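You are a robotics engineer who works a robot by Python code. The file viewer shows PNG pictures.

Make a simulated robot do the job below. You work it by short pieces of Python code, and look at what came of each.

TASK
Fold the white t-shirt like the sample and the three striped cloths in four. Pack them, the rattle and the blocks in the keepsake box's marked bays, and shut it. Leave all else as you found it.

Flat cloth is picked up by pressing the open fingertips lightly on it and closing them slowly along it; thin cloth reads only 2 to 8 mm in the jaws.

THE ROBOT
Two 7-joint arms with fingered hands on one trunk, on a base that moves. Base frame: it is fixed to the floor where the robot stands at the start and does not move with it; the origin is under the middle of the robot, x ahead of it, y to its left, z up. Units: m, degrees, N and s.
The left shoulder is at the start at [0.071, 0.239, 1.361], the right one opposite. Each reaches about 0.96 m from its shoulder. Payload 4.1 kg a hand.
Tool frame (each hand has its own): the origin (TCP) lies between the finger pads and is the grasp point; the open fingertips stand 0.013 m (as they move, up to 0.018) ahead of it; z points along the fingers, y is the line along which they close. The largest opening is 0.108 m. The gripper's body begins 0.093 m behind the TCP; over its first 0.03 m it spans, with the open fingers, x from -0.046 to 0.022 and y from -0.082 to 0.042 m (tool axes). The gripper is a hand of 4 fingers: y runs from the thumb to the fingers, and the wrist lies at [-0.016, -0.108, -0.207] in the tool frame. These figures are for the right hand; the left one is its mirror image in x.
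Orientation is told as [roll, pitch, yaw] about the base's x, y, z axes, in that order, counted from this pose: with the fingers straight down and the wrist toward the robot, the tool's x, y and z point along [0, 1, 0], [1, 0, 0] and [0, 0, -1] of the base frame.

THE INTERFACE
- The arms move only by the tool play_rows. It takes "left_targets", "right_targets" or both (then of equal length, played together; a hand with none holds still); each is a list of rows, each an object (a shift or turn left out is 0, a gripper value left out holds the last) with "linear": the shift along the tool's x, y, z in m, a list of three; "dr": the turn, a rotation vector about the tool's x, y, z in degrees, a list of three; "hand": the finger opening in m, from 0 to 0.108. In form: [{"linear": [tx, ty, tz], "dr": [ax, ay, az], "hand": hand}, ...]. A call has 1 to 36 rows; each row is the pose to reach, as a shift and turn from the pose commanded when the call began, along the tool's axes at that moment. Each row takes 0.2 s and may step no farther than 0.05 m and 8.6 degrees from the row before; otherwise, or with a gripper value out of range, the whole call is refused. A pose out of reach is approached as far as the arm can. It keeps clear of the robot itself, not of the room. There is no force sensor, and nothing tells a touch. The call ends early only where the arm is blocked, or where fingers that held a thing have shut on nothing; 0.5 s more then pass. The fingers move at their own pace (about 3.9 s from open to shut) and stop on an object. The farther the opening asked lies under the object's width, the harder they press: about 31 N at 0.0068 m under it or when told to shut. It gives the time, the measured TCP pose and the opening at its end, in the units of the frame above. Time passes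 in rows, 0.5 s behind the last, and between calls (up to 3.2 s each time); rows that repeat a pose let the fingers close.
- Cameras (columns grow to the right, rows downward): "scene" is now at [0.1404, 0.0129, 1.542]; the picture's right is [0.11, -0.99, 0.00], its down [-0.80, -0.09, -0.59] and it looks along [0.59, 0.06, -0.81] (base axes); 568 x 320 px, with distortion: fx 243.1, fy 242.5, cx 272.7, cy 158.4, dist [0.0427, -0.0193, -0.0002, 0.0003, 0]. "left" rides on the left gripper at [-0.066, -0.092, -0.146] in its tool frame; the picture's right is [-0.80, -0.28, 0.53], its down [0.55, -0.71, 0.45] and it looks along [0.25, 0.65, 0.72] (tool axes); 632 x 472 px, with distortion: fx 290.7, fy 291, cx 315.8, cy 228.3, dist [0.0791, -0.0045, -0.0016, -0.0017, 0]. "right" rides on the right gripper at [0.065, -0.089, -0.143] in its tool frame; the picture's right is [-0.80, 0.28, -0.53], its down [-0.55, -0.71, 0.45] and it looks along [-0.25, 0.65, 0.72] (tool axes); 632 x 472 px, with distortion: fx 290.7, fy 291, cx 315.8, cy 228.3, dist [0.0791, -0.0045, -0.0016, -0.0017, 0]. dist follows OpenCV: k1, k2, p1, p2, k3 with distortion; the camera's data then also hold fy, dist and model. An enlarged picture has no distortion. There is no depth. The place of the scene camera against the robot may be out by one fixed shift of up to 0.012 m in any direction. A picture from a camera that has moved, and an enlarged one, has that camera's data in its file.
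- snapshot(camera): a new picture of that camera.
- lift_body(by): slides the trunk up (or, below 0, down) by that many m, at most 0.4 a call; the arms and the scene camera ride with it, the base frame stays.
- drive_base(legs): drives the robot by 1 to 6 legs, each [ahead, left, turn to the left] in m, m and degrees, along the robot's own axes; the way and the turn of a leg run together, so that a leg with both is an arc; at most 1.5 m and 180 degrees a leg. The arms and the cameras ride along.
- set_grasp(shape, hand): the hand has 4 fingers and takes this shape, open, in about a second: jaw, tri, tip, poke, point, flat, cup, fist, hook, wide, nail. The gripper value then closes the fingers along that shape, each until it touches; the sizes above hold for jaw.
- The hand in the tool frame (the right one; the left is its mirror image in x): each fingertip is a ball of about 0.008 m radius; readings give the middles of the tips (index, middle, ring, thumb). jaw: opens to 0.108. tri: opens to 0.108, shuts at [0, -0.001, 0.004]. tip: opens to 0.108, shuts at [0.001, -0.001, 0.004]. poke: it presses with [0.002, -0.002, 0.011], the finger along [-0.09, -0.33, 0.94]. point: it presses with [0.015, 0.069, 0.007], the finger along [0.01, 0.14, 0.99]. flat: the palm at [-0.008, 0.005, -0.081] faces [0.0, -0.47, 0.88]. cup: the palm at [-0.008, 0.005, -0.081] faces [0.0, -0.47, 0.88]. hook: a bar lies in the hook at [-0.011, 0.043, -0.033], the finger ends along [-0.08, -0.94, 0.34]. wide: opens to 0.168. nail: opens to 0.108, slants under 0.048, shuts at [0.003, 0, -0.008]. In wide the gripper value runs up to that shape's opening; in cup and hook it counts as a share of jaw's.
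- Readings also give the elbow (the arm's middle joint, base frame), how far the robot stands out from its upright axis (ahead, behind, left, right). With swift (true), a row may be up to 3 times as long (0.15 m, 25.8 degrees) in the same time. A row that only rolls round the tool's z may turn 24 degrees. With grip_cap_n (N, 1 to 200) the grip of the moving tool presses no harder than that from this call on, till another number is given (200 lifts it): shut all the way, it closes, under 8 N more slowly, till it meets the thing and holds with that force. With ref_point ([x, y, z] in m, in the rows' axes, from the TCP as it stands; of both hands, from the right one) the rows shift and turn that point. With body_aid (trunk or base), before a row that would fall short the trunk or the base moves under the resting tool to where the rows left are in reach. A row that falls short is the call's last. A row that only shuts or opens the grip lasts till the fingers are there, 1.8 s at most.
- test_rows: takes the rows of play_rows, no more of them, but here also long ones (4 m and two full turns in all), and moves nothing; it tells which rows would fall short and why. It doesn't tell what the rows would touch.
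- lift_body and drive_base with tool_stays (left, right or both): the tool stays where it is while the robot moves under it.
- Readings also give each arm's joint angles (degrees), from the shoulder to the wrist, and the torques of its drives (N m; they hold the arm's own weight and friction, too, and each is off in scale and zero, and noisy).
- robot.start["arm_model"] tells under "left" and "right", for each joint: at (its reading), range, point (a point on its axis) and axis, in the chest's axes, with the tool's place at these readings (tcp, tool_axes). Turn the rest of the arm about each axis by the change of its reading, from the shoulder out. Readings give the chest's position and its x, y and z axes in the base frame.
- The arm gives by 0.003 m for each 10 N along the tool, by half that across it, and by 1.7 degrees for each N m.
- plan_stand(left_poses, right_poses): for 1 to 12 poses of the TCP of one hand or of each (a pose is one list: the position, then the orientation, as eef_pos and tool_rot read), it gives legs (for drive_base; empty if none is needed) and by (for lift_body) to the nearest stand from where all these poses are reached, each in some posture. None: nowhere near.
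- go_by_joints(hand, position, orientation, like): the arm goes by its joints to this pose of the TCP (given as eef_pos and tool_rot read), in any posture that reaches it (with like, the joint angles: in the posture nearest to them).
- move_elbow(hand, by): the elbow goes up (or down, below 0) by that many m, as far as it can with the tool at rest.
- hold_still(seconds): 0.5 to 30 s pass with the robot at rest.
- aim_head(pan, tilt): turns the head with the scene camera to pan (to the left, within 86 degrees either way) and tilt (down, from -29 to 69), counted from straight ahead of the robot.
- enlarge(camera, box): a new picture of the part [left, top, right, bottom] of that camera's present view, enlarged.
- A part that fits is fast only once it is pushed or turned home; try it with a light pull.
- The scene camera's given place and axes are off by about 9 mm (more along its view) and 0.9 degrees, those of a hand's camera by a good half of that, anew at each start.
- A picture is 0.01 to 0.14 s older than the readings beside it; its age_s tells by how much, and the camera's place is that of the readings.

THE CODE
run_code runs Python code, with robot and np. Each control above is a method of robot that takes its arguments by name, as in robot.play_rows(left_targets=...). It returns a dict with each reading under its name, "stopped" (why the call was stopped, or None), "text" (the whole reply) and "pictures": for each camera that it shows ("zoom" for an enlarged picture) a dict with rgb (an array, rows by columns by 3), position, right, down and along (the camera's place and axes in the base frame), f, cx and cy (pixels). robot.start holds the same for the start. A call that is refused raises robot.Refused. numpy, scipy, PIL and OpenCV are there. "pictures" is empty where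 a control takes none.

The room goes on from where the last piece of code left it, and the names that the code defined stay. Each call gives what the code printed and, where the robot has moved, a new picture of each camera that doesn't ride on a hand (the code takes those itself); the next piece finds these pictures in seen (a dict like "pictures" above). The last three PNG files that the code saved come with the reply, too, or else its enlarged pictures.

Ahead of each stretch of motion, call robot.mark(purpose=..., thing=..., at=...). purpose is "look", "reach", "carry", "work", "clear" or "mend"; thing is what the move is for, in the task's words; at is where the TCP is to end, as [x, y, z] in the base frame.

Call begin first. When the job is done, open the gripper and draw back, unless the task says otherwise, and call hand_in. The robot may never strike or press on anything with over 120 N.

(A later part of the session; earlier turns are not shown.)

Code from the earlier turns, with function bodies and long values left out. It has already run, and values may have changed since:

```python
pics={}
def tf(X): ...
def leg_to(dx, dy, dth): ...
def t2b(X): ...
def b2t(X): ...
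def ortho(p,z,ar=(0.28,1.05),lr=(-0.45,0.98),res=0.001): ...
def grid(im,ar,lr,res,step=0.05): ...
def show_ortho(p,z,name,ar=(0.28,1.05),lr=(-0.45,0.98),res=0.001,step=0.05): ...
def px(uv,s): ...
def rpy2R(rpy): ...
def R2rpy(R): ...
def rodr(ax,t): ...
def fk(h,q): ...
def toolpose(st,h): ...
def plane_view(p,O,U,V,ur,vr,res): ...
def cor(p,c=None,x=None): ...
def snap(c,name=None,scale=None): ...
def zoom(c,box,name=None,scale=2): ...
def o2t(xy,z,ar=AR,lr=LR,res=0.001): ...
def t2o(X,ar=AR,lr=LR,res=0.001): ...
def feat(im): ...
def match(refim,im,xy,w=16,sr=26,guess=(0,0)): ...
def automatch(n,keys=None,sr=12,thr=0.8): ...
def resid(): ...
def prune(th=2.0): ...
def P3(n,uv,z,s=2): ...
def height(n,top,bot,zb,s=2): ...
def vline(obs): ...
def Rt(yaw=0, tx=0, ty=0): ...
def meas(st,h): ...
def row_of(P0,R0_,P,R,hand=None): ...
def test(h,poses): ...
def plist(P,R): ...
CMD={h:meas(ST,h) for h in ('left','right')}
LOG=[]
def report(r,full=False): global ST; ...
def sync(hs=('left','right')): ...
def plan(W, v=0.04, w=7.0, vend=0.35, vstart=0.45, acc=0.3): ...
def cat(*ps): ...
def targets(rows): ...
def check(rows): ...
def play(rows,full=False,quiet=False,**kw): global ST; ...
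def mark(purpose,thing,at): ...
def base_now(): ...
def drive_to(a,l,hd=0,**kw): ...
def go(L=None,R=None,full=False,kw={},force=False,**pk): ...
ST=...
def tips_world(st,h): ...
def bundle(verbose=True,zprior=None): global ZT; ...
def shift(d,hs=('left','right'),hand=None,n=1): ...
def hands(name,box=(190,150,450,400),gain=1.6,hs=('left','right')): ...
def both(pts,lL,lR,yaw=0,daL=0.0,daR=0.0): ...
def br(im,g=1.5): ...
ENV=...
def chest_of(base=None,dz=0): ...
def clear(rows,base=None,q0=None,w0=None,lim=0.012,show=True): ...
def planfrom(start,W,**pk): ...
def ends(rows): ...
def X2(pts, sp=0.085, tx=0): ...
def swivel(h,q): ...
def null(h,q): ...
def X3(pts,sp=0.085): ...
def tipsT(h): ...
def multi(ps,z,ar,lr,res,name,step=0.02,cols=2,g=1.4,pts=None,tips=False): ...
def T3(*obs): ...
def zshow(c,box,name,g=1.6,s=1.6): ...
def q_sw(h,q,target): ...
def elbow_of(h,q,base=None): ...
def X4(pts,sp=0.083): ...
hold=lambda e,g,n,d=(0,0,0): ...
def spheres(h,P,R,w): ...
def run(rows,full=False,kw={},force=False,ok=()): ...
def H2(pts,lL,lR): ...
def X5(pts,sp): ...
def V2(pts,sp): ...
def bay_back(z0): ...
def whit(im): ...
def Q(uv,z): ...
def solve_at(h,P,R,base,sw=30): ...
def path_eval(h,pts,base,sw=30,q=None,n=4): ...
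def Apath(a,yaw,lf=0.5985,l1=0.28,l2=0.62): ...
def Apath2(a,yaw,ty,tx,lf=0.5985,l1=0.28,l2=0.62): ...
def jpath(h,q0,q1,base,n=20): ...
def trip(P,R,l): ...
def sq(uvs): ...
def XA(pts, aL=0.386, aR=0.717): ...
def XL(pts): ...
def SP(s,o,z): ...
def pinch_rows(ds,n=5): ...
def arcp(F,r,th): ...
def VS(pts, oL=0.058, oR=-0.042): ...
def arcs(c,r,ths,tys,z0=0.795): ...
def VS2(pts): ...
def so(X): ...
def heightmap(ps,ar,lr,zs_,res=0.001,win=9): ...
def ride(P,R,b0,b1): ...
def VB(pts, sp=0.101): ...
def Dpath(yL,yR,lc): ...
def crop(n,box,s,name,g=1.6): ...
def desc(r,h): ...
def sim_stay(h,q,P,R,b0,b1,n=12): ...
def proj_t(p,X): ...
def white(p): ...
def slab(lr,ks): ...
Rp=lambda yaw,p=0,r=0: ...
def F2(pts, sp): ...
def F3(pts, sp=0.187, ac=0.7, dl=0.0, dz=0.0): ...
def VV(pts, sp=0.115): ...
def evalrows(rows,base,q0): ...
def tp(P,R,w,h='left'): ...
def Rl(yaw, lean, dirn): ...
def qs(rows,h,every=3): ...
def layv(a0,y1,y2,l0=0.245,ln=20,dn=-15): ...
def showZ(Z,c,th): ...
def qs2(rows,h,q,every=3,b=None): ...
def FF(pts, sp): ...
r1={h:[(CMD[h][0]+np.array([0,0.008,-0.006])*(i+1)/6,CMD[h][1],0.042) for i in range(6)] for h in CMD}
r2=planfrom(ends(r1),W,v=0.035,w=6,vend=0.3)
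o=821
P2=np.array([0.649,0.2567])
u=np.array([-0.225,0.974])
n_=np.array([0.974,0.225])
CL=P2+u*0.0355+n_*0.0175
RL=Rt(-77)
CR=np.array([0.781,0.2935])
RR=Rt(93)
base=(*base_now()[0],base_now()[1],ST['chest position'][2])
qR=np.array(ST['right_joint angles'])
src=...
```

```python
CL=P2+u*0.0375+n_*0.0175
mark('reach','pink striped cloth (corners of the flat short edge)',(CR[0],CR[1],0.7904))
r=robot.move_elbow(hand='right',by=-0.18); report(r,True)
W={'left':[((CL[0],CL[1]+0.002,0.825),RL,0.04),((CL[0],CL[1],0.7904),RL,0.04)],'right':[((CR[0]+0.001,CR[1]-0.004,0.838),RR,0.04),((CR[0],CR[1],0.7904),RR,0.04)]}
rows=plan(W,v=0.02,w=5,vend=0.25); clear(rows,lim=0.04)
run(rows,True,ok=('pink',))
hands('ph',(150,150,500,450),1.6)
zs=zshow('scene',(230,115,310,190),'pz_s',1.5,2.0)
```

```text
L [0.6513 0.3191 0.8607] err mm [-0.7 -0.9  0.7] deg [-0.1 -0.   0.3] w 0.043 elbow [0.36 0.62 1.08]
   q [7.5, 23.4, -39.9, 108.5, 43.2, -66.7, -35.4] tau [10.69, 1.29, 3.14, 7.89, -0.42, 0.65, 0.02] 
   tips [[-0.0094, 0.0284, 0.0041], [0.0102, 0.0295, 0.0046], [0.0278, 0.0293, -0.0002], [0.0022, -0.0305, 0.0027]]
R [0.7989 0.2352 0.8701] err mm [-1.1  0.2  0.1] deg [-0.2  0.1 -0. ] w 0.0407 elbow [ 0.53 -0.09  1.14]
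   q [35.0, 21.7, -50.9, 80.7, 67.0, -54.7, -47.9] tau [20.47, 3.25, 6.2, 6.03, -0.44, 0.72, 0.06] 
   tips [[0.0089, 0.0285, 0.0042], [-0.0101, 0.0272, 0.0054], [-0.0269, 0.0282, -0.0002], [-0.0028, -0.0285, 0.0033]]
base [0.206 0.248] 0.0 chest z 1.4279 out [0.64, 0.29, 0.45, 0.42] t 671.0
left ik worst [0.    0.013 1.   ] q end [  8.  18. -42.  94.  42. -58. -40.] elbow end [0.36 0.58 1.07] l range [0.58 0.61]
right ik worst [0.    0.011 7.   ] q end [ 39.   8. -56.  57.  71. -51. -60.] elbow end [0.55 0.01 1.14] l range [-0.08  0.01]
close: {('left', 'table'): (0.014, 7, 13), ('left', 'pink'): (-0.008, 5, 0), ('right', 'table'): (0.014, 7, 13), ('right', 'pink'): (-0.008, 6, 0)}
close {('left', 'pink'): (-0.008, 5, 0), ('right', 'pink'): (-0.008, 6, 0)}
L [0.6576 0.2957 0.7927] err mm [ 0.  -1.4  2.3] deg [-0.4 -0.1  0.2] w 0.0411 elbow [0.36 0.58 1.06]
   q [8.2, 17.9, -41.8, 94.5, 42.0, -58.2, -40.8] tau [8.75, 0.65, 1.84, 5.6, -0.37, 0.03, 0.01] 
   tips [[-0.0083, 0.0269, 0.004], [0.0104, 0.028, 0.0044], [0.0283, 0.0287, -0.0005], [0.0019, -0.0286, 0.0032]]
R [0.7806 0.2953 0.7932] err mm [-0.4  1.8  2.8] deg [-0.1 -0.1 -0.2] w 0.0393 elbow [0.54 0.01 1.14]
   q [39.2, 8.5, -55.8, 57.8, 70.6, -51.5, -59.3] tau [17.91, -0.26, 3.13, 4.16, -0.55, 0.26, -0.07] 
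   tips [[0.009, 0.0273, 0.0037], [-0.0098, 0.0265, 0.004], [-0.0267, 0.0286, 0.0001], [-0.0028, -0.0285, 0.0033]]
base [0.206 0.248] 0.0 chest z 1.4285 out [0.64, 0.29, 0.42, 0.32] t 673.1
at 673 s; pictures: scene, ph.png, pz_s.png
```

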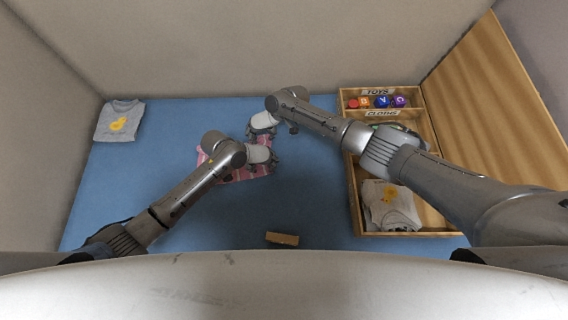

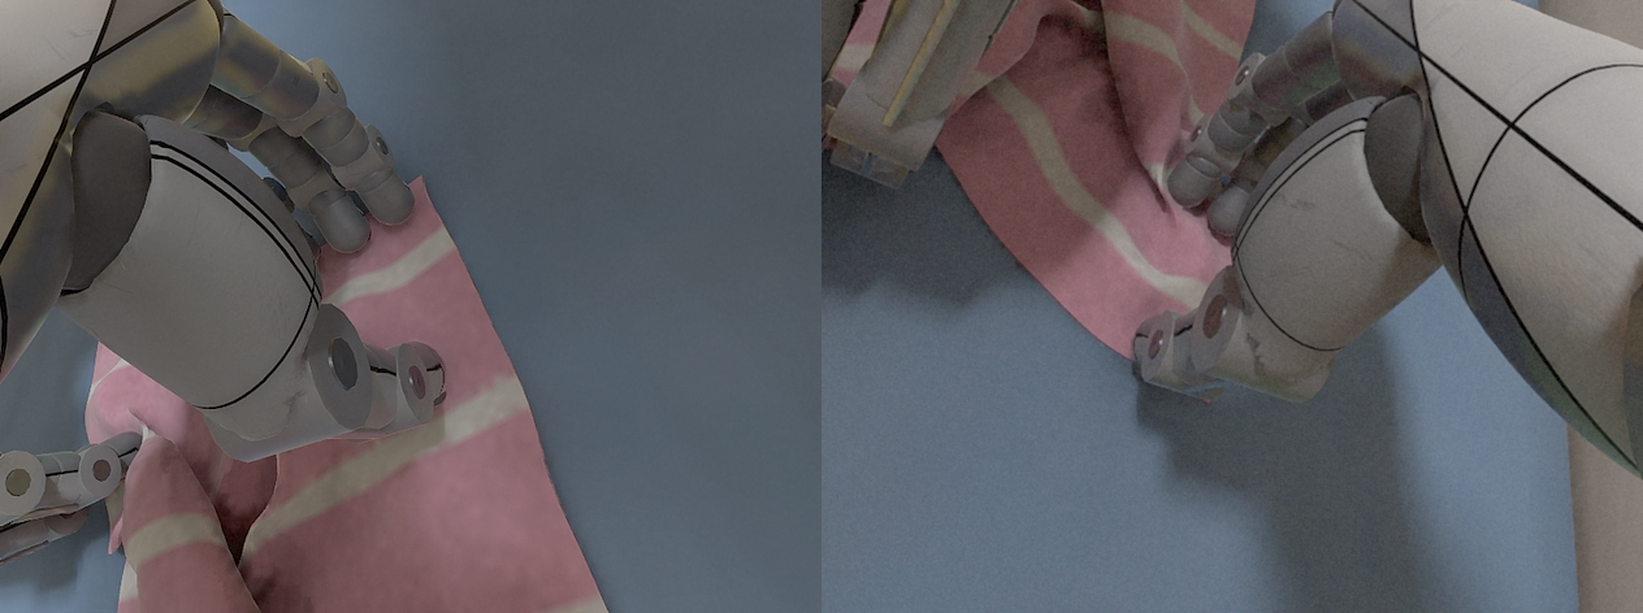

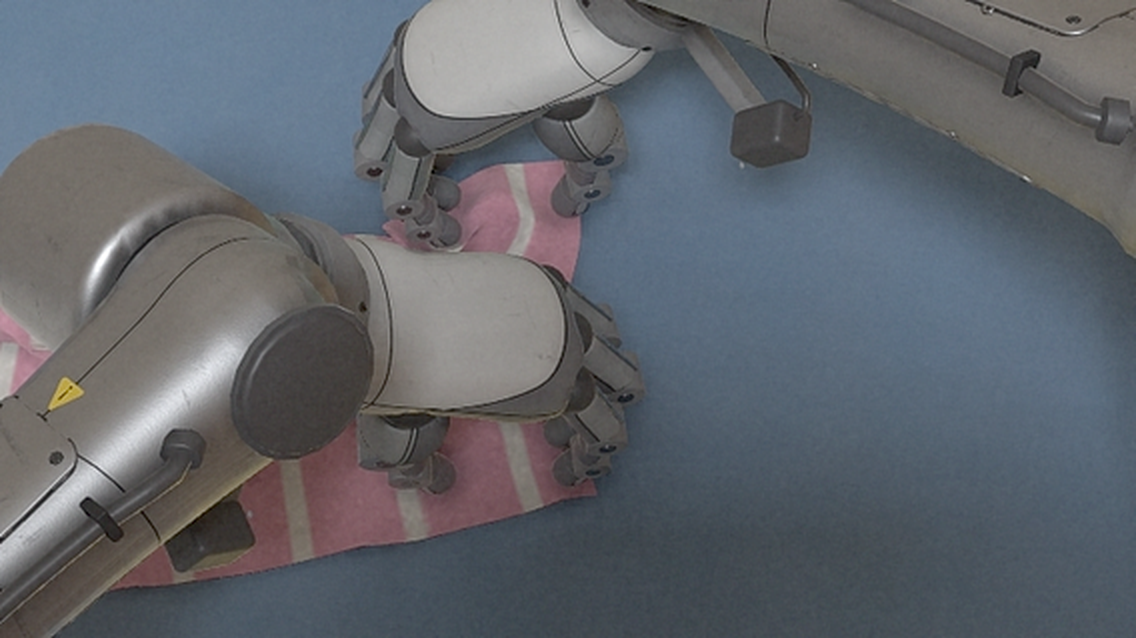

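```python
r=play(shift((0,0,0),('right',),hand=0,n=1),full=True)
mark('work','pink striped cloth (open the pleat)',(CR[0]+0.032,CR[1]+0.012,0.81))
run(plan({'right':[((CR[0]+0.008,CR[1]+0.003,0.805),RR,0),((CR[0]+0.032,CR[1]+0.012,0.812),Rt(95),0)]},v=0.015,vend=0.4),True,ok=('pink',))
hands('ph',(100,100,500,450),1.6)
zs=zshow('scene',(230,115,310,190),'pz_s',1.5,2.0)
```

```text
L [0.6578 0.2956 0.7917] err mm [ 0.2 -1.6  1.3] deg [-0.3 -0.1  0.3] w 0.0341 elbow [0.36 0.58 1.06]
   q [8.2, 17.9, -41.9, 94.5, 42.1, -58.1, -40.9] tau [9.14, 0.29, 2.58, 7.1, -0.64, 0.21, 0.02] 
   tips [[-0.0078, 0.0194, 0.0034], [0.0097, 0.0236, 0.0037], [0.028, 0.0231, 0.0004], [-0.001, -0.0118, 0.0001]]
R [0.7818 0.2949 0.7934] err mm [0.8 1.4 3. ] deg [-0.  -0.2 -0.2] w 0.0 elbow [0.54 0.01 1.14]
   q [39.3, 8.5, -55.9, 58.0, 70.4, -51.5, -59.0] tau [16.32, -0.41, 3.04, 4.29, -0.25, 0.15, 0.0] 
   tips [[0.0098, 0.0034, 0.0054], [-0.0072, 0.0063, 0.0037], [-0.0269, 0.0007, 0.0], [0.0004, -0.0098, 0.0031]]
base [0.206 0.248] 0.0 chest z 1.4283 out [0.64, 0.29, 0.42, 0.32] t 675.6
close {('right', 'pink'): (-0.008, 0, 0)}
L [0.6579 0.2959 0.7928] err mm [ 0.3 -1.3  2.4] deg [-0.2 -0.1  0.3] w 0.0273 elbow [0.36 0.58 1.06]
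   q [8.2, 17.9, -41.9, 94.8, 41.8, -58.4, -40.6] tau [8.86, 1.47, 1.97, 5.49, -0.54, 0.23, 0.0] 
   tips [[-0.0085, 0.0203, 0.0033], [0.0101, 0.021, 0.0037], [0.0276, 0.0163, 0.0003], [-0.0001, -0.0192, 0.0015]]
R [0.8131 0.3067 0.8115] err mm [ 0.1  1.2 -0.5] deg [-0.1  0.1 -0. ] w 0.0 elbow [0.57 0.04 1.17]
   q [45.2, 4.8, -53.7, 48.2, 75.8, -53.9, -65.8] tau [21.99, 0.46, 4.12, 5.89, -0.28, 0.36, 0.05] 
   tips [[0.0098, 0.0034, 0.0054], [-0.0068, 0.006, 0.0055], [-0.0269, 0.0007, 0.0], [0.0005, -0.0082, 0.0041]]
base [0.206 0.248] 0.0 chest z 1.4283 out [0.68, 0.29, 0.42, 0.3] t 677.9
at 678 s; pictures: scene, ph.png, pz_s.png
```

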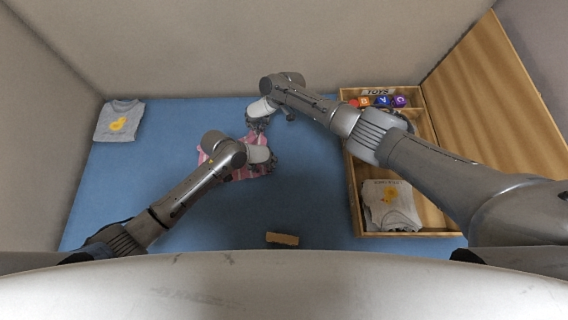

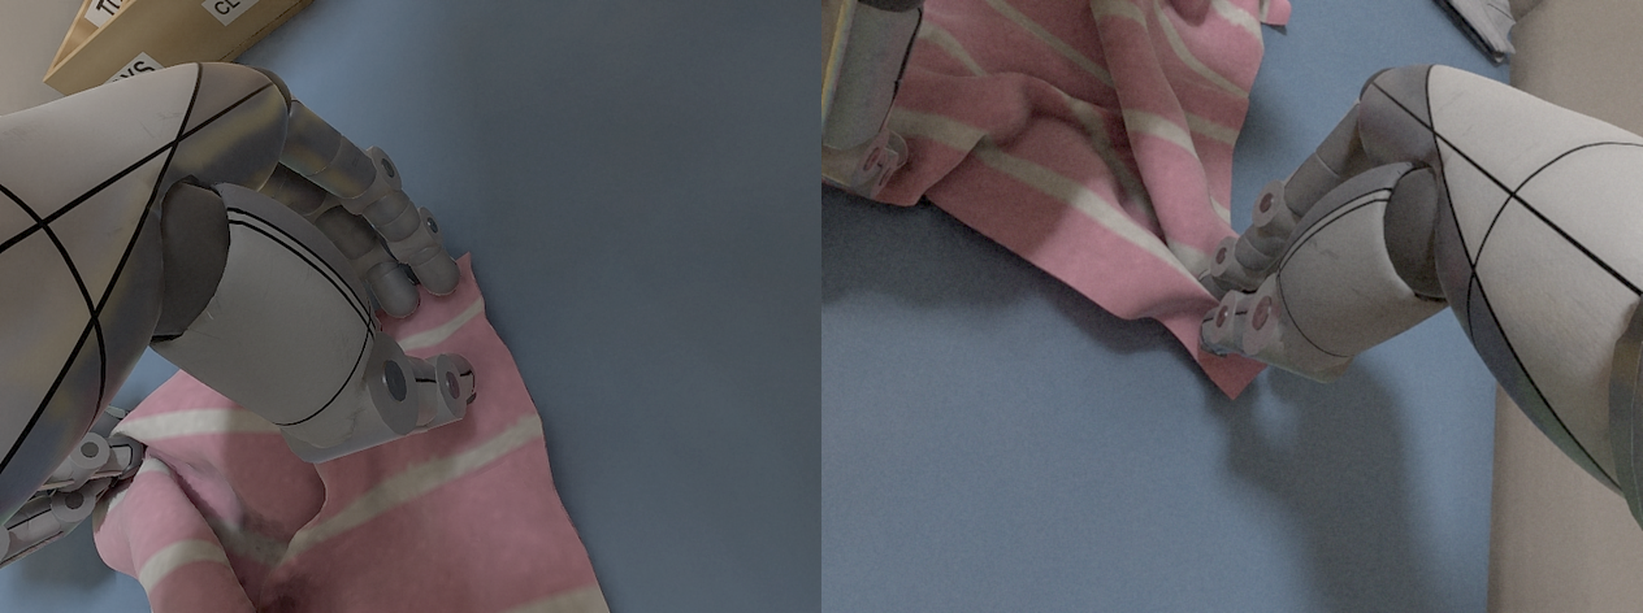

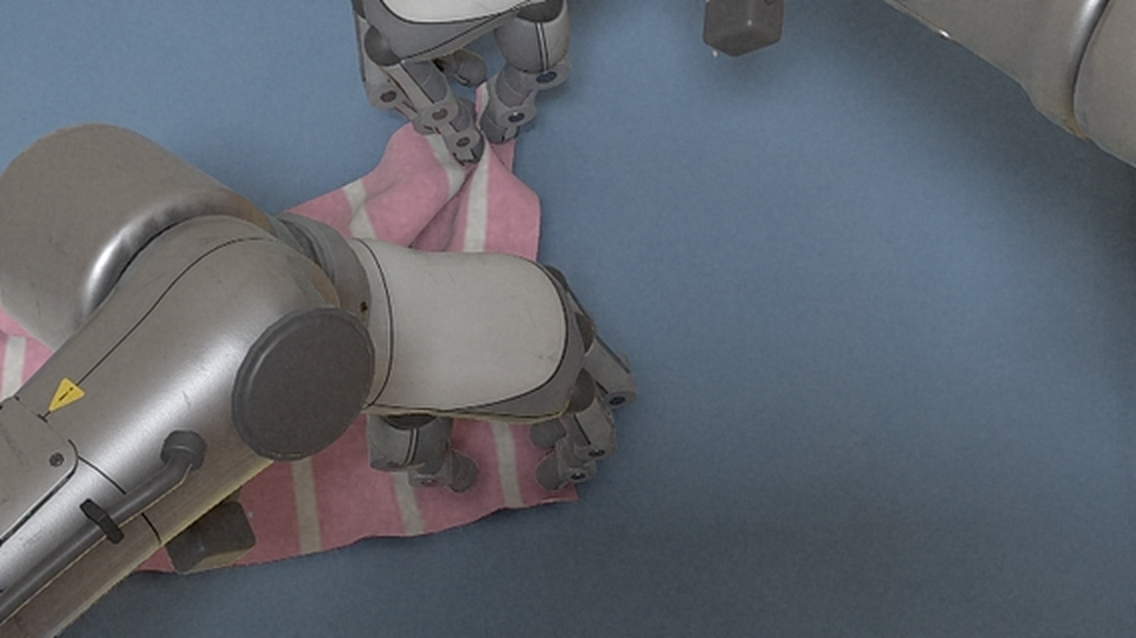

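```python
print(LOG[-2]['text'][:900]); print(LOG[-1]['text'][:900])
for i in range(1,len(LOG)):
    a,b=LOG[i-1],LOG[i]
    for h in ('left','right'):
        d=np.linalg.norm(meas(a,h)[0]-meas(b,h)[0])
        if d<0.004 and abs(a[h+'_grip_width']-b[h+'_grip_width'])>0.002 and b[h+'_grip_width']>0.005: print(i,h,a[h+'_grip_width'],b[h+'_grip_width'],np.round(meas(b,h)[0],3))
```

```text
clock: 675.6
left_eef_pos: [0.1757, 0.6994, 0.7917]
left_tool_rot: [-0.1, -0.3, -25.6]
left_grip_width: 0.0341
left_shape: jaw
left_fingertips: [[-0.0078, 0.0194, 0.0034], [0.0097, 0.0236, 0.0037], [0.028, 0.0231, 0.0004], [-0.001, -0.0118, 0.0001]]
left_joint angles: [8.2, 17.9, -41.9, 94.5, 42.1, -58.1, -40.9]
left_joint torques: [9.14, 0.29, 2.58, 7.1, -0.64, 0.21, 0.02]
left_elbow: [-0.232, 0.644, 1.065]
right_eef_pos: [0.2531, 0.7963, 0.7934]
right_tool_rot: [-0.2, 0.0, 144.9]
right_grip_width: 0.0
right_shape: jaw
right_fingertips: [[0.0098, 0.0034, 0.0054], [-0.0072, 0.0063, 0.0037], [-0.0269, 0.0007, 0.0], [0.0004, -0.0098, 0.0031]]
right_joint angles: [39.3, 8.5, -55.9, 58.0, 70.4, -51.5, -59.0]
right_joint torques: [16.32, -0.41, 3.04, 4.29, -0.25, 0.15, 0.0]
right_elbow: [0.333, 0.431, 1.142]
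right joints allow a turn about the tool's z of: [70.0, -20.0]
trunk travel left (dow
clock: 677.9
left_eef_pos: [0.1756, 0.6997, 0.7928]
left_tool_rot: [-0.1, -0.2, -25.6]
left_grip_width: 0.0273
left_shape: jaw
left_fingertips: [[-0.0085, 0.0203, 0.0033], [0.0101, 0.021, 0.0037], [0.0276, 0.0163, 0.0003], [-0.0001, -0.0192, 0.0015]]
left_joint angles: [8.2, 17.9, -41.9, 94.8, 41.8, -58.4, -40.6]
left_joint torques: [8.86, 1.47, 1.97, 5.49, -0.54, 0.23, 0.0]
left_elbow: [-0.233, 0.643, 1.065]
right_eef_pos: [0.2633, 0.8282, 0.8115]
right_tool_rot: [0.1, -0.1, 146.7]
right_grip_width: 0.0
right_shape: jaw
right_fingertips: [[0.0098, 0.0034, 0.0054], [-0.0068, 0.006, 0.0055], [-0.0269, 0.0007, 0.0], [0.0005, -0.0082, 0.0041]]
right_joint angles: [45.2, 4.8, -53.7, 48.2, 75.8, -53.9, -65.8]
right_joint torques: [21.99, 0.46, 4.12, 5.89, -0.28, 0.36, 0.05]
right_elbow: [0.323, 0.471, 1.168]
right joints allow a turn about the tool's z of: [70.0, -10.0]
trunk travel left (dow
57 right 0.0512 0.0335 [0.775 0.426 0.807]
60 right 0.0341 0.045 [ 0.92  -0.22   0.815]
62 right 0.0513 0.032 [0.852 0.428 0.806]
64 right 0.033 0.0435 [ 0.919 -0.155  0.815]
66 right 0.0508 0.0328 [0.775 0.593 0.806]
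68 right 0.0345 0.0375 [ 0.92  -0.093  0.814]
70 right 0.0541 0.0342 [0.755 0.499 0.831]
73 right 0.034 0.0431 [ 0.898 -0.049  0.84 ]
191 left 0.0411 0.0341 [0.658 0.296 0.792]
192 left 0.0341 0.0273 [0.658 0.296 0.793]
at 678 s; pictures: none, as the robot has not moved
```

```python
zl=zshow('left',(240,200,470,420),'pz_l',1.8,1.6)
multi([pics['pz_l'],pics['pz_s']],0.781,(0.62,0.72),(0.24,0.38),0.0002,'pm',0.01,cols=2,tips=True)
print(tipsT('left'))
```

```text
[[0.6541 0.2742 0.7896]
 [0.6724 0.2776 0.7892]
 [0.6884 0.286  0.7925]
 [0.6536 0.3146 0.7912]]
at 678 s; pictures: pz_l.png, pm.png
```

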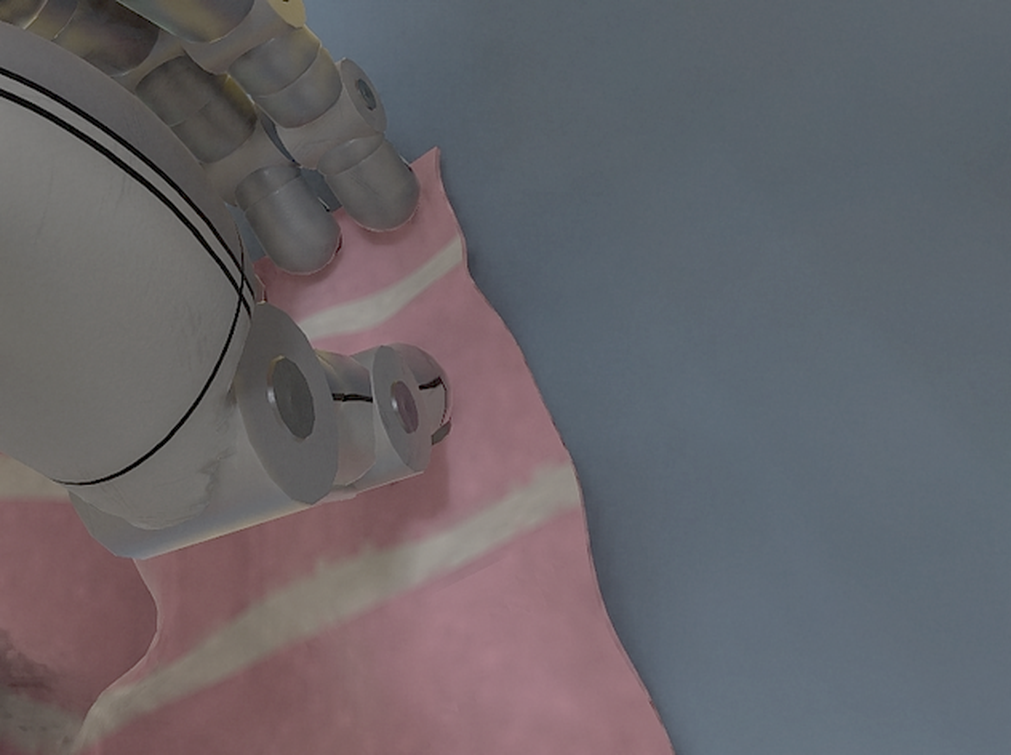

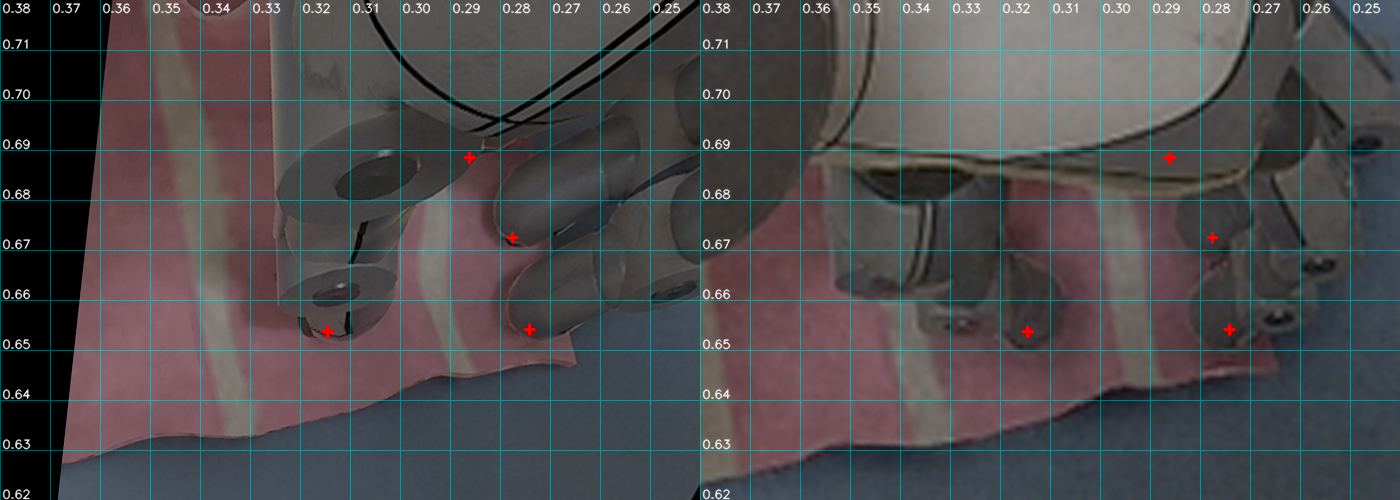

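```python
CL=np.array([0.6565,0.3045]); P0=CMD['left'][0]
mark('mend','pink striped cloth (seat the left pinch wider)',(CL[0],CL[1],0.7905))
rows={'left':[((P0[0],P0[1],0.796),RL,None),((P0[0],P0[1]+0.002,0.801),RL,0.042),((CL[0],CL[1]-0.003,0.802),RL,0.042),((CL[0],CL[1],0.802),RL,0.042),((CL[0],CL[1],0.80),RL,0.042),((CL[0],CL[1],0.795),RL,0.042),((CL[0],CL[1],0.7906),RL,0.042)]}
rows={'left':[(np.array(p),R,g) for p,R,g in rows['left']]}
run(rows,True,ok=('pink',))
print(tipsT('left'))
zl=zshow('left',(240,200,470,420),'pz_l0',1.8,1.2)
assert ST['left_grip_width']>0.037
r=play(shift((0,0,0),('left',),hand=0,n=1),full=True)
hands('ph',(100,100,500,450),1.6)
zs=zshow('scene',(230,115,310,190),'pz_s',1.5,2.0)
```

```text
close {('left', 'pink'): (-0.008, 0, 0)}
L [0.6561 0.3035 0.7932] err mm [-0.4 -1.   2.6] deg [-0.4 -0.1  0.3] w 0.0403 elbow [0.36 0.59 1.07]
   q [7.9, 19.0, -41.7, 95.4, 42.7, -58.1, -41.0] tau [8.64, 1.29, 2.09, 5.99, -0.58, 0.07, 0.0] 
   tips [[-0.0081, 0.0275, 0.0035], [0.0102, 0.0282, 0.0046], [0.0278, 0.0288, -0.0002], [0.0022, -0.0289, 0.0025]]
R [0.8129 0.3065 0.8115] err mm [-0.1  1.  -0.5] deg [-0.1  0.1 -0. ] w 0.0 elbow [0.57 0.04 1.17]
   q [45.2, 4.8, -53.7, 48.2, 75.8, -53.9, -65.8] tau [22.83, -0.63, 4.63, 5.33, -0.07, 0.32, -0.03] 
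   tips [[0.0098, 0.0034, 0.0054], [-0.0068, 0.006, 0.0055], [-0.0269, 0.0007, 0.0], [0.0005, -0.0082, 0.0041]]
base [0.206 0.248] 0.0 chest z 1.4284 out [0.68, 0.29, 0.42, 0.3] t 679.8
[[0.6542 0.2749 0.7899]
 [0.6722 0.2782 0.7888]
 [0.6895 0.2816 0.7936]
 [0.6519 0.3322 0.7905]]
L [0.657  0.3033 0.7941] err mm [ 0.5 -1.2  3.5] deg [-0.2 -0.1  0.2] w 0.0 elbow [0.36 0.59 1.07]
   q [8.0, 18.9, -41.7, 95.5, 42.4, -58.4, -40.7] tau [7.52, 1.43, 1.68, 5.34, -0.38, -0.01, 0.0] 
   tips [[-0.0099, 0.0046, 0.0046], [0.0127, 0.0027, 0.005], [0.0288, -0.0001, 0.0001], [-0.0007, -0.0099, 0.0044]]
R [0.8131 0.3066 0.8115] err mm [ 0.1  1.1 -0.5] deg [-0.1  0.1 -0. ] w 0.0 elbow [0.57 0.04 1.17]
   q [45.2, 4.8, -53.7, 48.1, 75.8, -53.9, -65.8] tau [22.39, 0.03, 4.23, 5.47, -0.15, 0.33, -0.01] 
   tips [[0.0098, 0.0034, 0.0054], [-0.0068, 0.006, 0.0055], [-0.0269, 0.0007, 0.0], [0.0005, -0.0082, 0.0041]]
base [0.206 0.248] 0.0 chest z 1.4283 out [0.68, 0.29, 0.42, 0.3] t 682.5
at 682 s; pictures: scene, pz_l0.png, ph.png, pz_s.png
```

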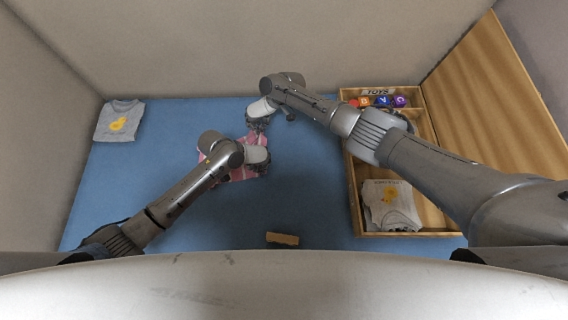

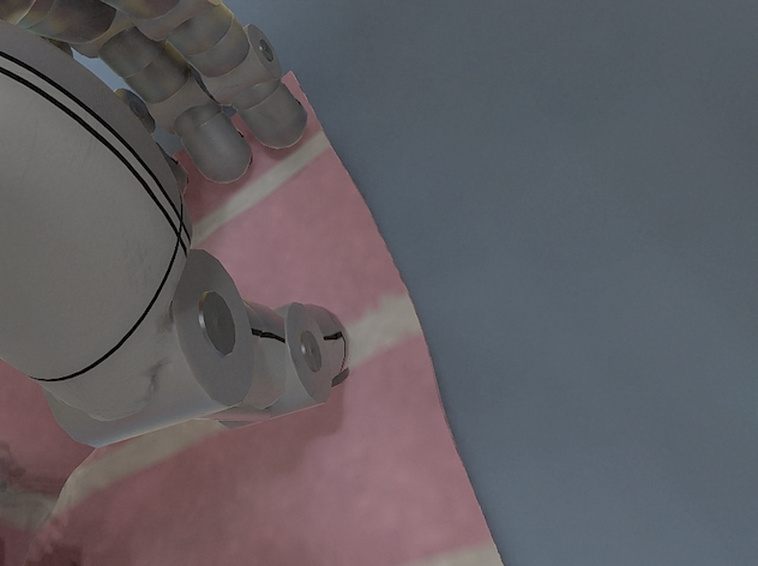

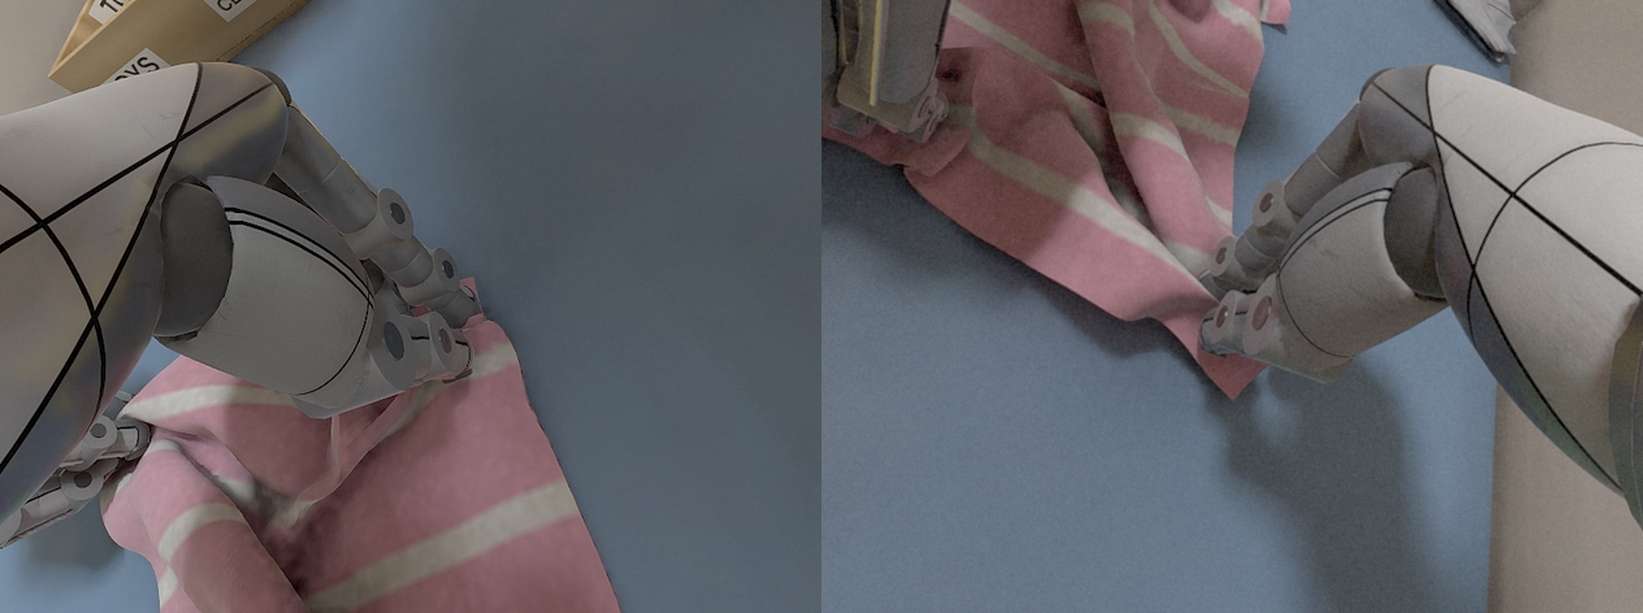

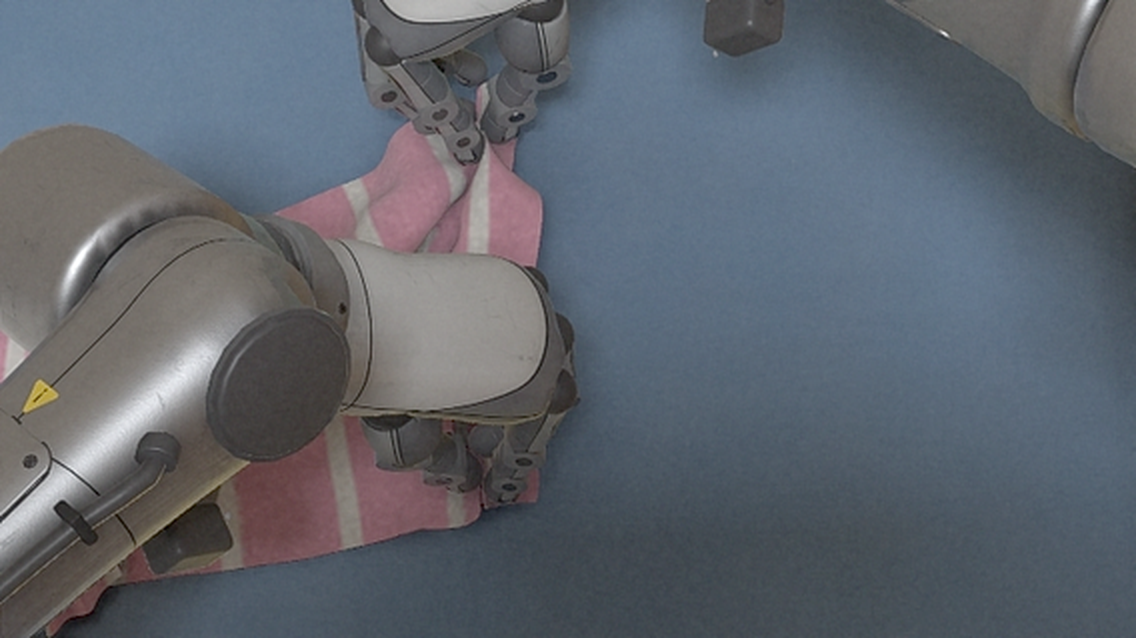

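```python
ENV.pop('pink',None)
mark('work','pink striped cloth (lift and spread the short edge)',(0.62,0.42,1.125))
W={'left':[((0.654,0.306,0.825),Rt(-80),0),((0.632,0.345,0.93),Rp(-88,2,0),0)],'right':[((0.814,0.31,0.835),Rt(94),0),((0.810,0.345,0.93),Rp(91,3,3),0)]}
rows=plan(W,v=0.02,w=5,vstart=0.3,vend=0.5); print(np.round([np.linalg.norm(a[0]-b[0]) for a,b in zip(rows['left'],rows['right'])],3))
run(rows,True)
hands('ph',(0,100,632,472),1.6)
zs=zshow('scene',(180,95,310,190),'pz_s',1.5,2.0)
```

```text
[0.158 0.159 0.16  0.162 0.165 0.167 0.17  0.174 0.176 0.178]
close {}
L [0.632  0.3444 0.9304] err mm [-0.  -0.6  0.4] deg [-0.2 -0.2 -0. ] w 0.0 elbow [0.37 0.66 1.1 ]
   q [9.0, 31.0, -38.4, 121.4, 51.5, -74.4, -37.3] tau [10.66, 3.22, 4.22, 6.69, -0.36, 0.42, 0.07] 
   tips [[-0.0099, 0.0046, 0.0046], [0.012, 0.0029, 0.0039], [0.0288, -0.0001, 0.0001], [-0.0012, -0.0094, 0.0044]]
R [0.8096 0.3452 0.9294] err mm [-0.4  0.2 -0.6] deg [ 0.1 -0.1 -0.1] w 0.0 elbow [ 0.57 -0.01  1.16]
   q [43.3, 12.2, -53.1, 77.6, 63.0, -58.3, -39.7] tau [21.47, -0.15, 6.48, 6.28, -0.39, 0.8, -0.04] 
   tips [[0.0098, 0.0034, 0.0054], [-0.0068, 0.006, 0.0055], [-0.0269, 0.0007, 0.0], [0.0005, -0.0082, 0.0041]]
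base [0.206 0.248] 0.0 chest z 1.428 out [0.66, 0.29, 0.5, 0.34] t 685.0
at 685 s; pictures: scene, ph.png, pz_s.png
```

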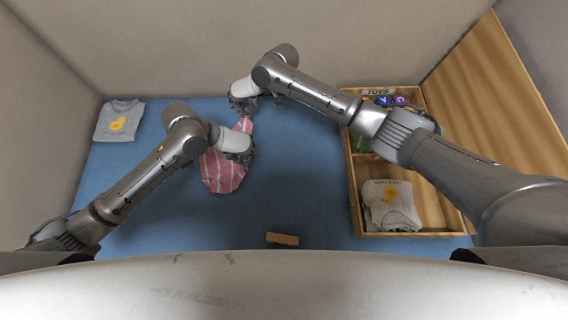

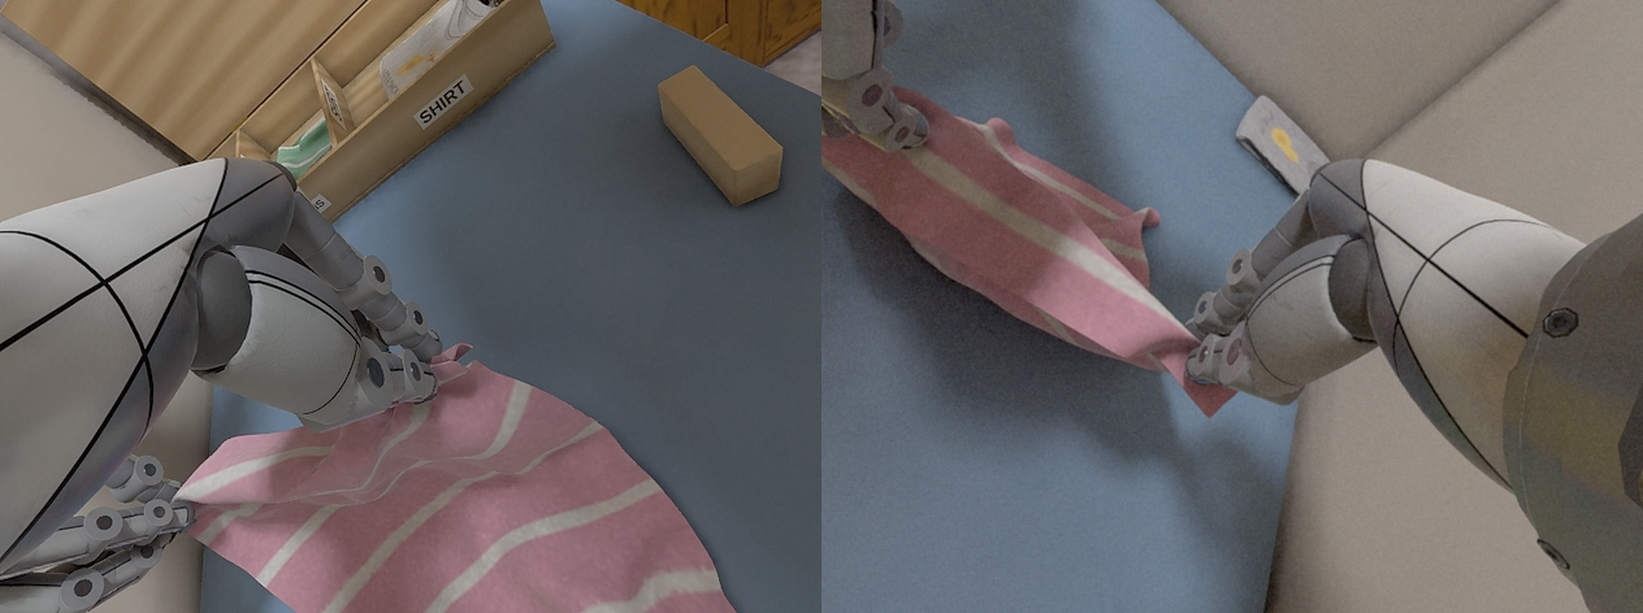

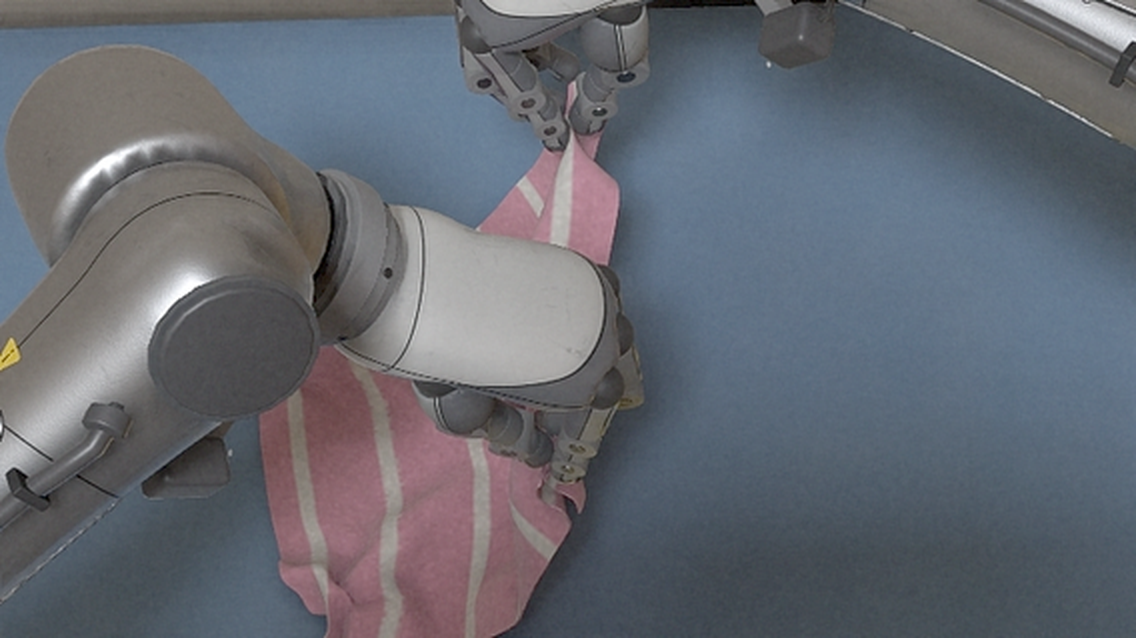

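```python
W={'left':[((0.634,0.385,1.02),Rp(-90,2,0),0),((0.636,0.42,1.118),Rp(-90,2,-2),0)],'right':[((0.813,0.385,1.025),Rp(90,5,4),0),((0.816,0.42,1.126),Rp(90,8,4),0)]}
rows=plan(W,v=0.024,w=5,vstart=0.4,vend=0.15,acc=0.2); print(check(rows)); clear(rows,lim=0.05)
run(rows,True)
hands('ph',(0,100,632,472),1.6)
zs=zshow('scene',(160,60,290,190),'pz_s',1.5,2.2)
```

```text
(13, ['every row is in reach'])
left ik worst [0.    0.013 0.   ] q end [ 17.  46. -18. 139.  79. -86. -27.] elbow end [0.41 0.75 1.18] l range [0.67 0.75]
right ik worst [0.    0.006 1.   ] q end [ 56.  10. -49.  91.  58. -70. -20.] elbow end [0.62 0.02 1.23] l range [-0.01  0.02]
close: {}
close {}
L [0.6364 0.4196 1.1186] err mm [ 0.4 -0.4  0.6] deg [-0.2  0.1  0.1] w 0.0 elbow [0.41 0.74 1.17]
   q [16.6, 45.3, -17.9, 139.7, 78.8, -86.9, -26.6] tau [11.45, 8.87, 5.02, 4.16, -0.45, 0.68, 0.03] 
   tips [[-0.0105, 0.0048, 0.0053], [0.012, 0.0029, 0.0039], [0.0288, -0.0001, 0.0001], [-0.0012, -0.0094, 0.0044]]
R [0.8158 0.4216 1.1256] err mm [-0.2  1.6 -0.4] deg [ 0.1  0.2 -0. ] w 0.0 elbow [0.63 0.01 1.24]
   q [57.7, 11.9, -51.7, 91.8, 60.2, -67.4, -17.8] tau [22.98, 1.4, 8.18, 4.87, -0.88, 0.92, -0.04] 
   tips [[0.0098, 0.0034, 0.0054], [-0.0068, 0.006, 0.0055], [-0.0269, 0.0007, 0.0], [0.0005, -0.0082, 0.0041]]
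base [0.206 0.248] 0.0 chest z 1.4276 out [0.64, 0.29, 0.58, 0.32] t 688.4
at 689 s; pictures: scene, ph.png, pz_s.png
```

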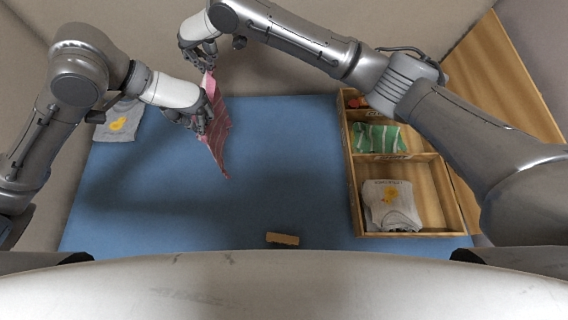

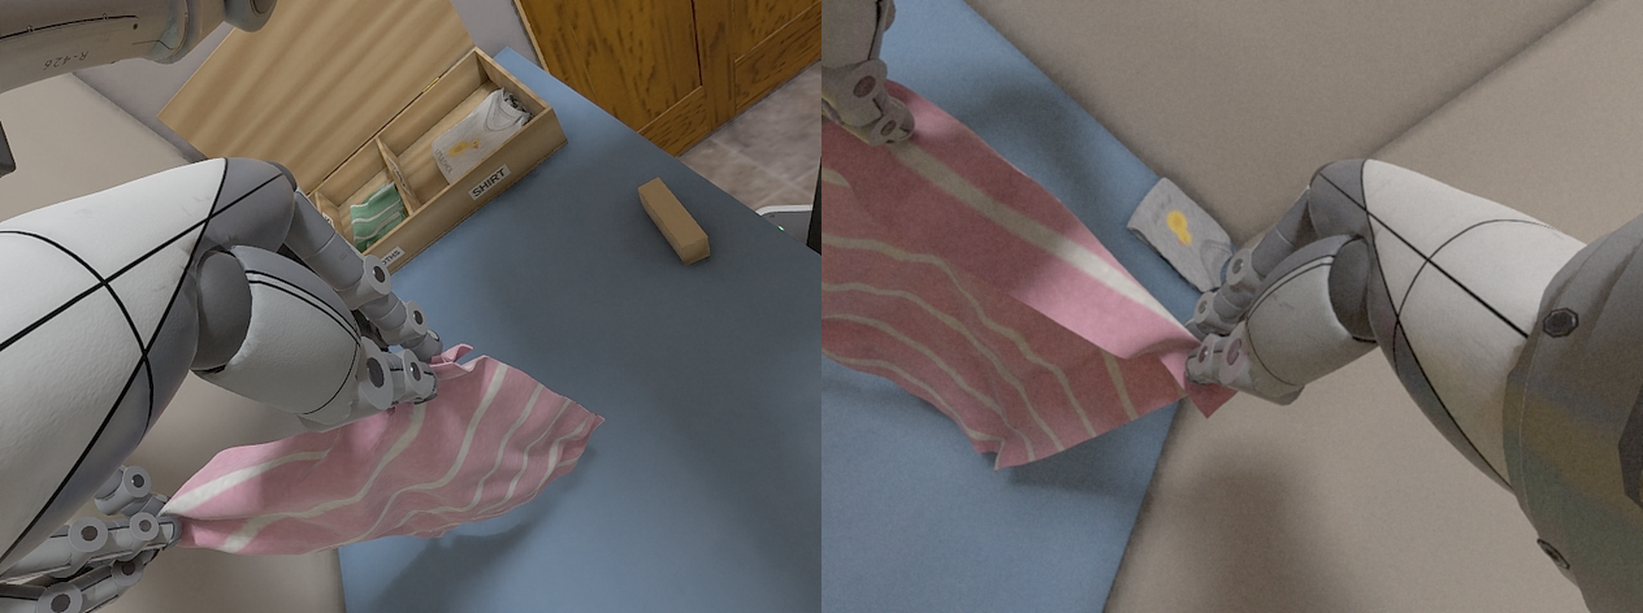

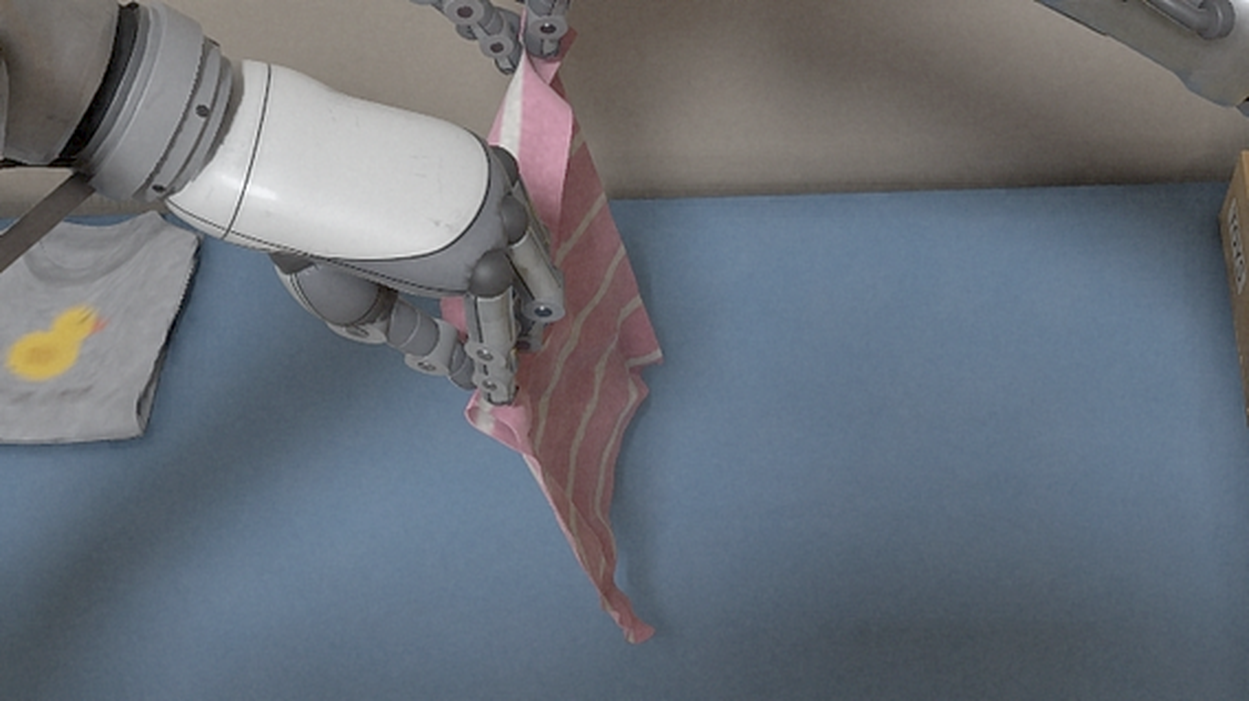

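```python
print('P4',T3(('pz_s',(662,362),2.2),('phr',(997-821,469),1.3)),'P1',T3(('pz_s',(645,640),2.2),('phl',(603,420),1.3)))
def FS(pts,aL=0.636,sp=0.18):  # l, zR, dz(L lower), dl(L more right), lean, pitchL, pitchR, open
    return {'left':[((aL+da,l-dl,z-dz),Rp(-90,2,r),g) for l,z,dz,dl,r,da,g in pts],'right':[((aL+sp+da,l,z),Rp(90,7,r+2),g) for l,z,dz,dl,r,da,g in pts]}
ph1=[(0.405,1.095,0.007,0,-3,-0.002,0),(0.35,1.052,0.007,0,-4,-0.004,0),(0.27,0.982,0.007,0,-4,-0.006,0),(0.205,0.922,0.007,0,-2,-0.007,0)]
rows=plan(FS(ph1),v=0.02,w=5,vend=0.2,vstart=0.5); print(check(rows)); clear(rows,lim=0.05)
```

```text
P4 (array([0.8137, 0.4038, 0.8288]), [[1.6, 0.1], [1.4, -2.0]]) P1 (array([0.6036, 0.3997, 0.8558]), [[-0.2, 0.3], [-0.4, -0.0]])
(18, ['every row is in reach'])
left ik worst [ 0.     0.022 16.   ] q end [ 14.  16. -49. 112.  41. -72. -32.] elbow end [0.4  0.56 1.07] l range [0.56 0.74]
right ik worst [0.   0.01 0.  ] q end [ 38.  29. -54.  91.  66. -56. -42.] elbow end [ 0.55 -0.13  1.17] l range [-0.13  0.01]
close: {}
at 691 s; pictures: scene
```

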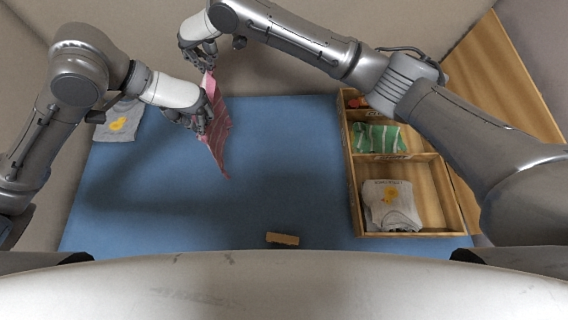

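```python
ph1=[(0.408,1.087,0.014,0,-3,-0.002,0),(0.355,1.04,0.015,0,-4,-0.004,0),(0.275,0.97,0.014,0,-4,-0.006,0),(0.205,0.909,0.013,0,-2,-0.007,0)]
rows=plan(FS(ph1),v=0.02,w=5,vend=0.2,vstart=0.5)
mark('work','pink striped cloth (first fold: lay the lower half)',rows['left'][-1][0])
run(rows,True)
hands('ph',(0,100,632,472),1.6)
zs=zshow('scene',(200,100,330,200),'pz_s',1.5,2.2)
multi([pics['phl'],pics['phr'],pics['pz_s']],0.782,(0.56,0.88),(0.16,0.44),0.0005,'pm',0.02,cols=3)
```

```text
close {}
L [0.6294 0.2049 0.8955] err mm [ 0.4 -0.1 -0.5] deg [-0.2 -0.2  0.2] w 0.0 elbow [0.39 0.56 1.07]
   q [13.5, 15.6, -48.9, 108.8, 40.9, -70.4, -34.7] tau [10.51, -1.66, 2.92, 8.15, -0.44, 0.63, 0.1] 
   tips [[-0.0105, 0.0048, 0.0053], [0.012, 0.0013, 0.0042], [0.0288, -0.0001, 0.0001], [-0.0012, -0.0094, 0.0044]]
R [0.8092 0.2053 0.9087] err mm [ 0.2  0.3 -0.3] deg [0.  0.1 0. ] w 0.0 elbow [ 0.54 -0.13  1.17]
   q [37.9, 28.8, -55.1, 89.1, 65.7, -54.4, -42.9] tau [20.77, 4.25, 7.61, 5.67, -0.59, 0.72, 0.02] 
   tips [[0.0098, 0.0034, 0.0054], [-0.0068, 0.006, 0.0055], [-0.0269, 0.0007, 0.0], [0.0005, -0.0082, 0.0041]]
base [0.206 0.248] 0.0 chest z 1.428 out [0.65, 0.29, 0.39, 0.45] t 696.5
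at 697 s; pictures: scene, ph.png, pz_s.png, pm.png
```

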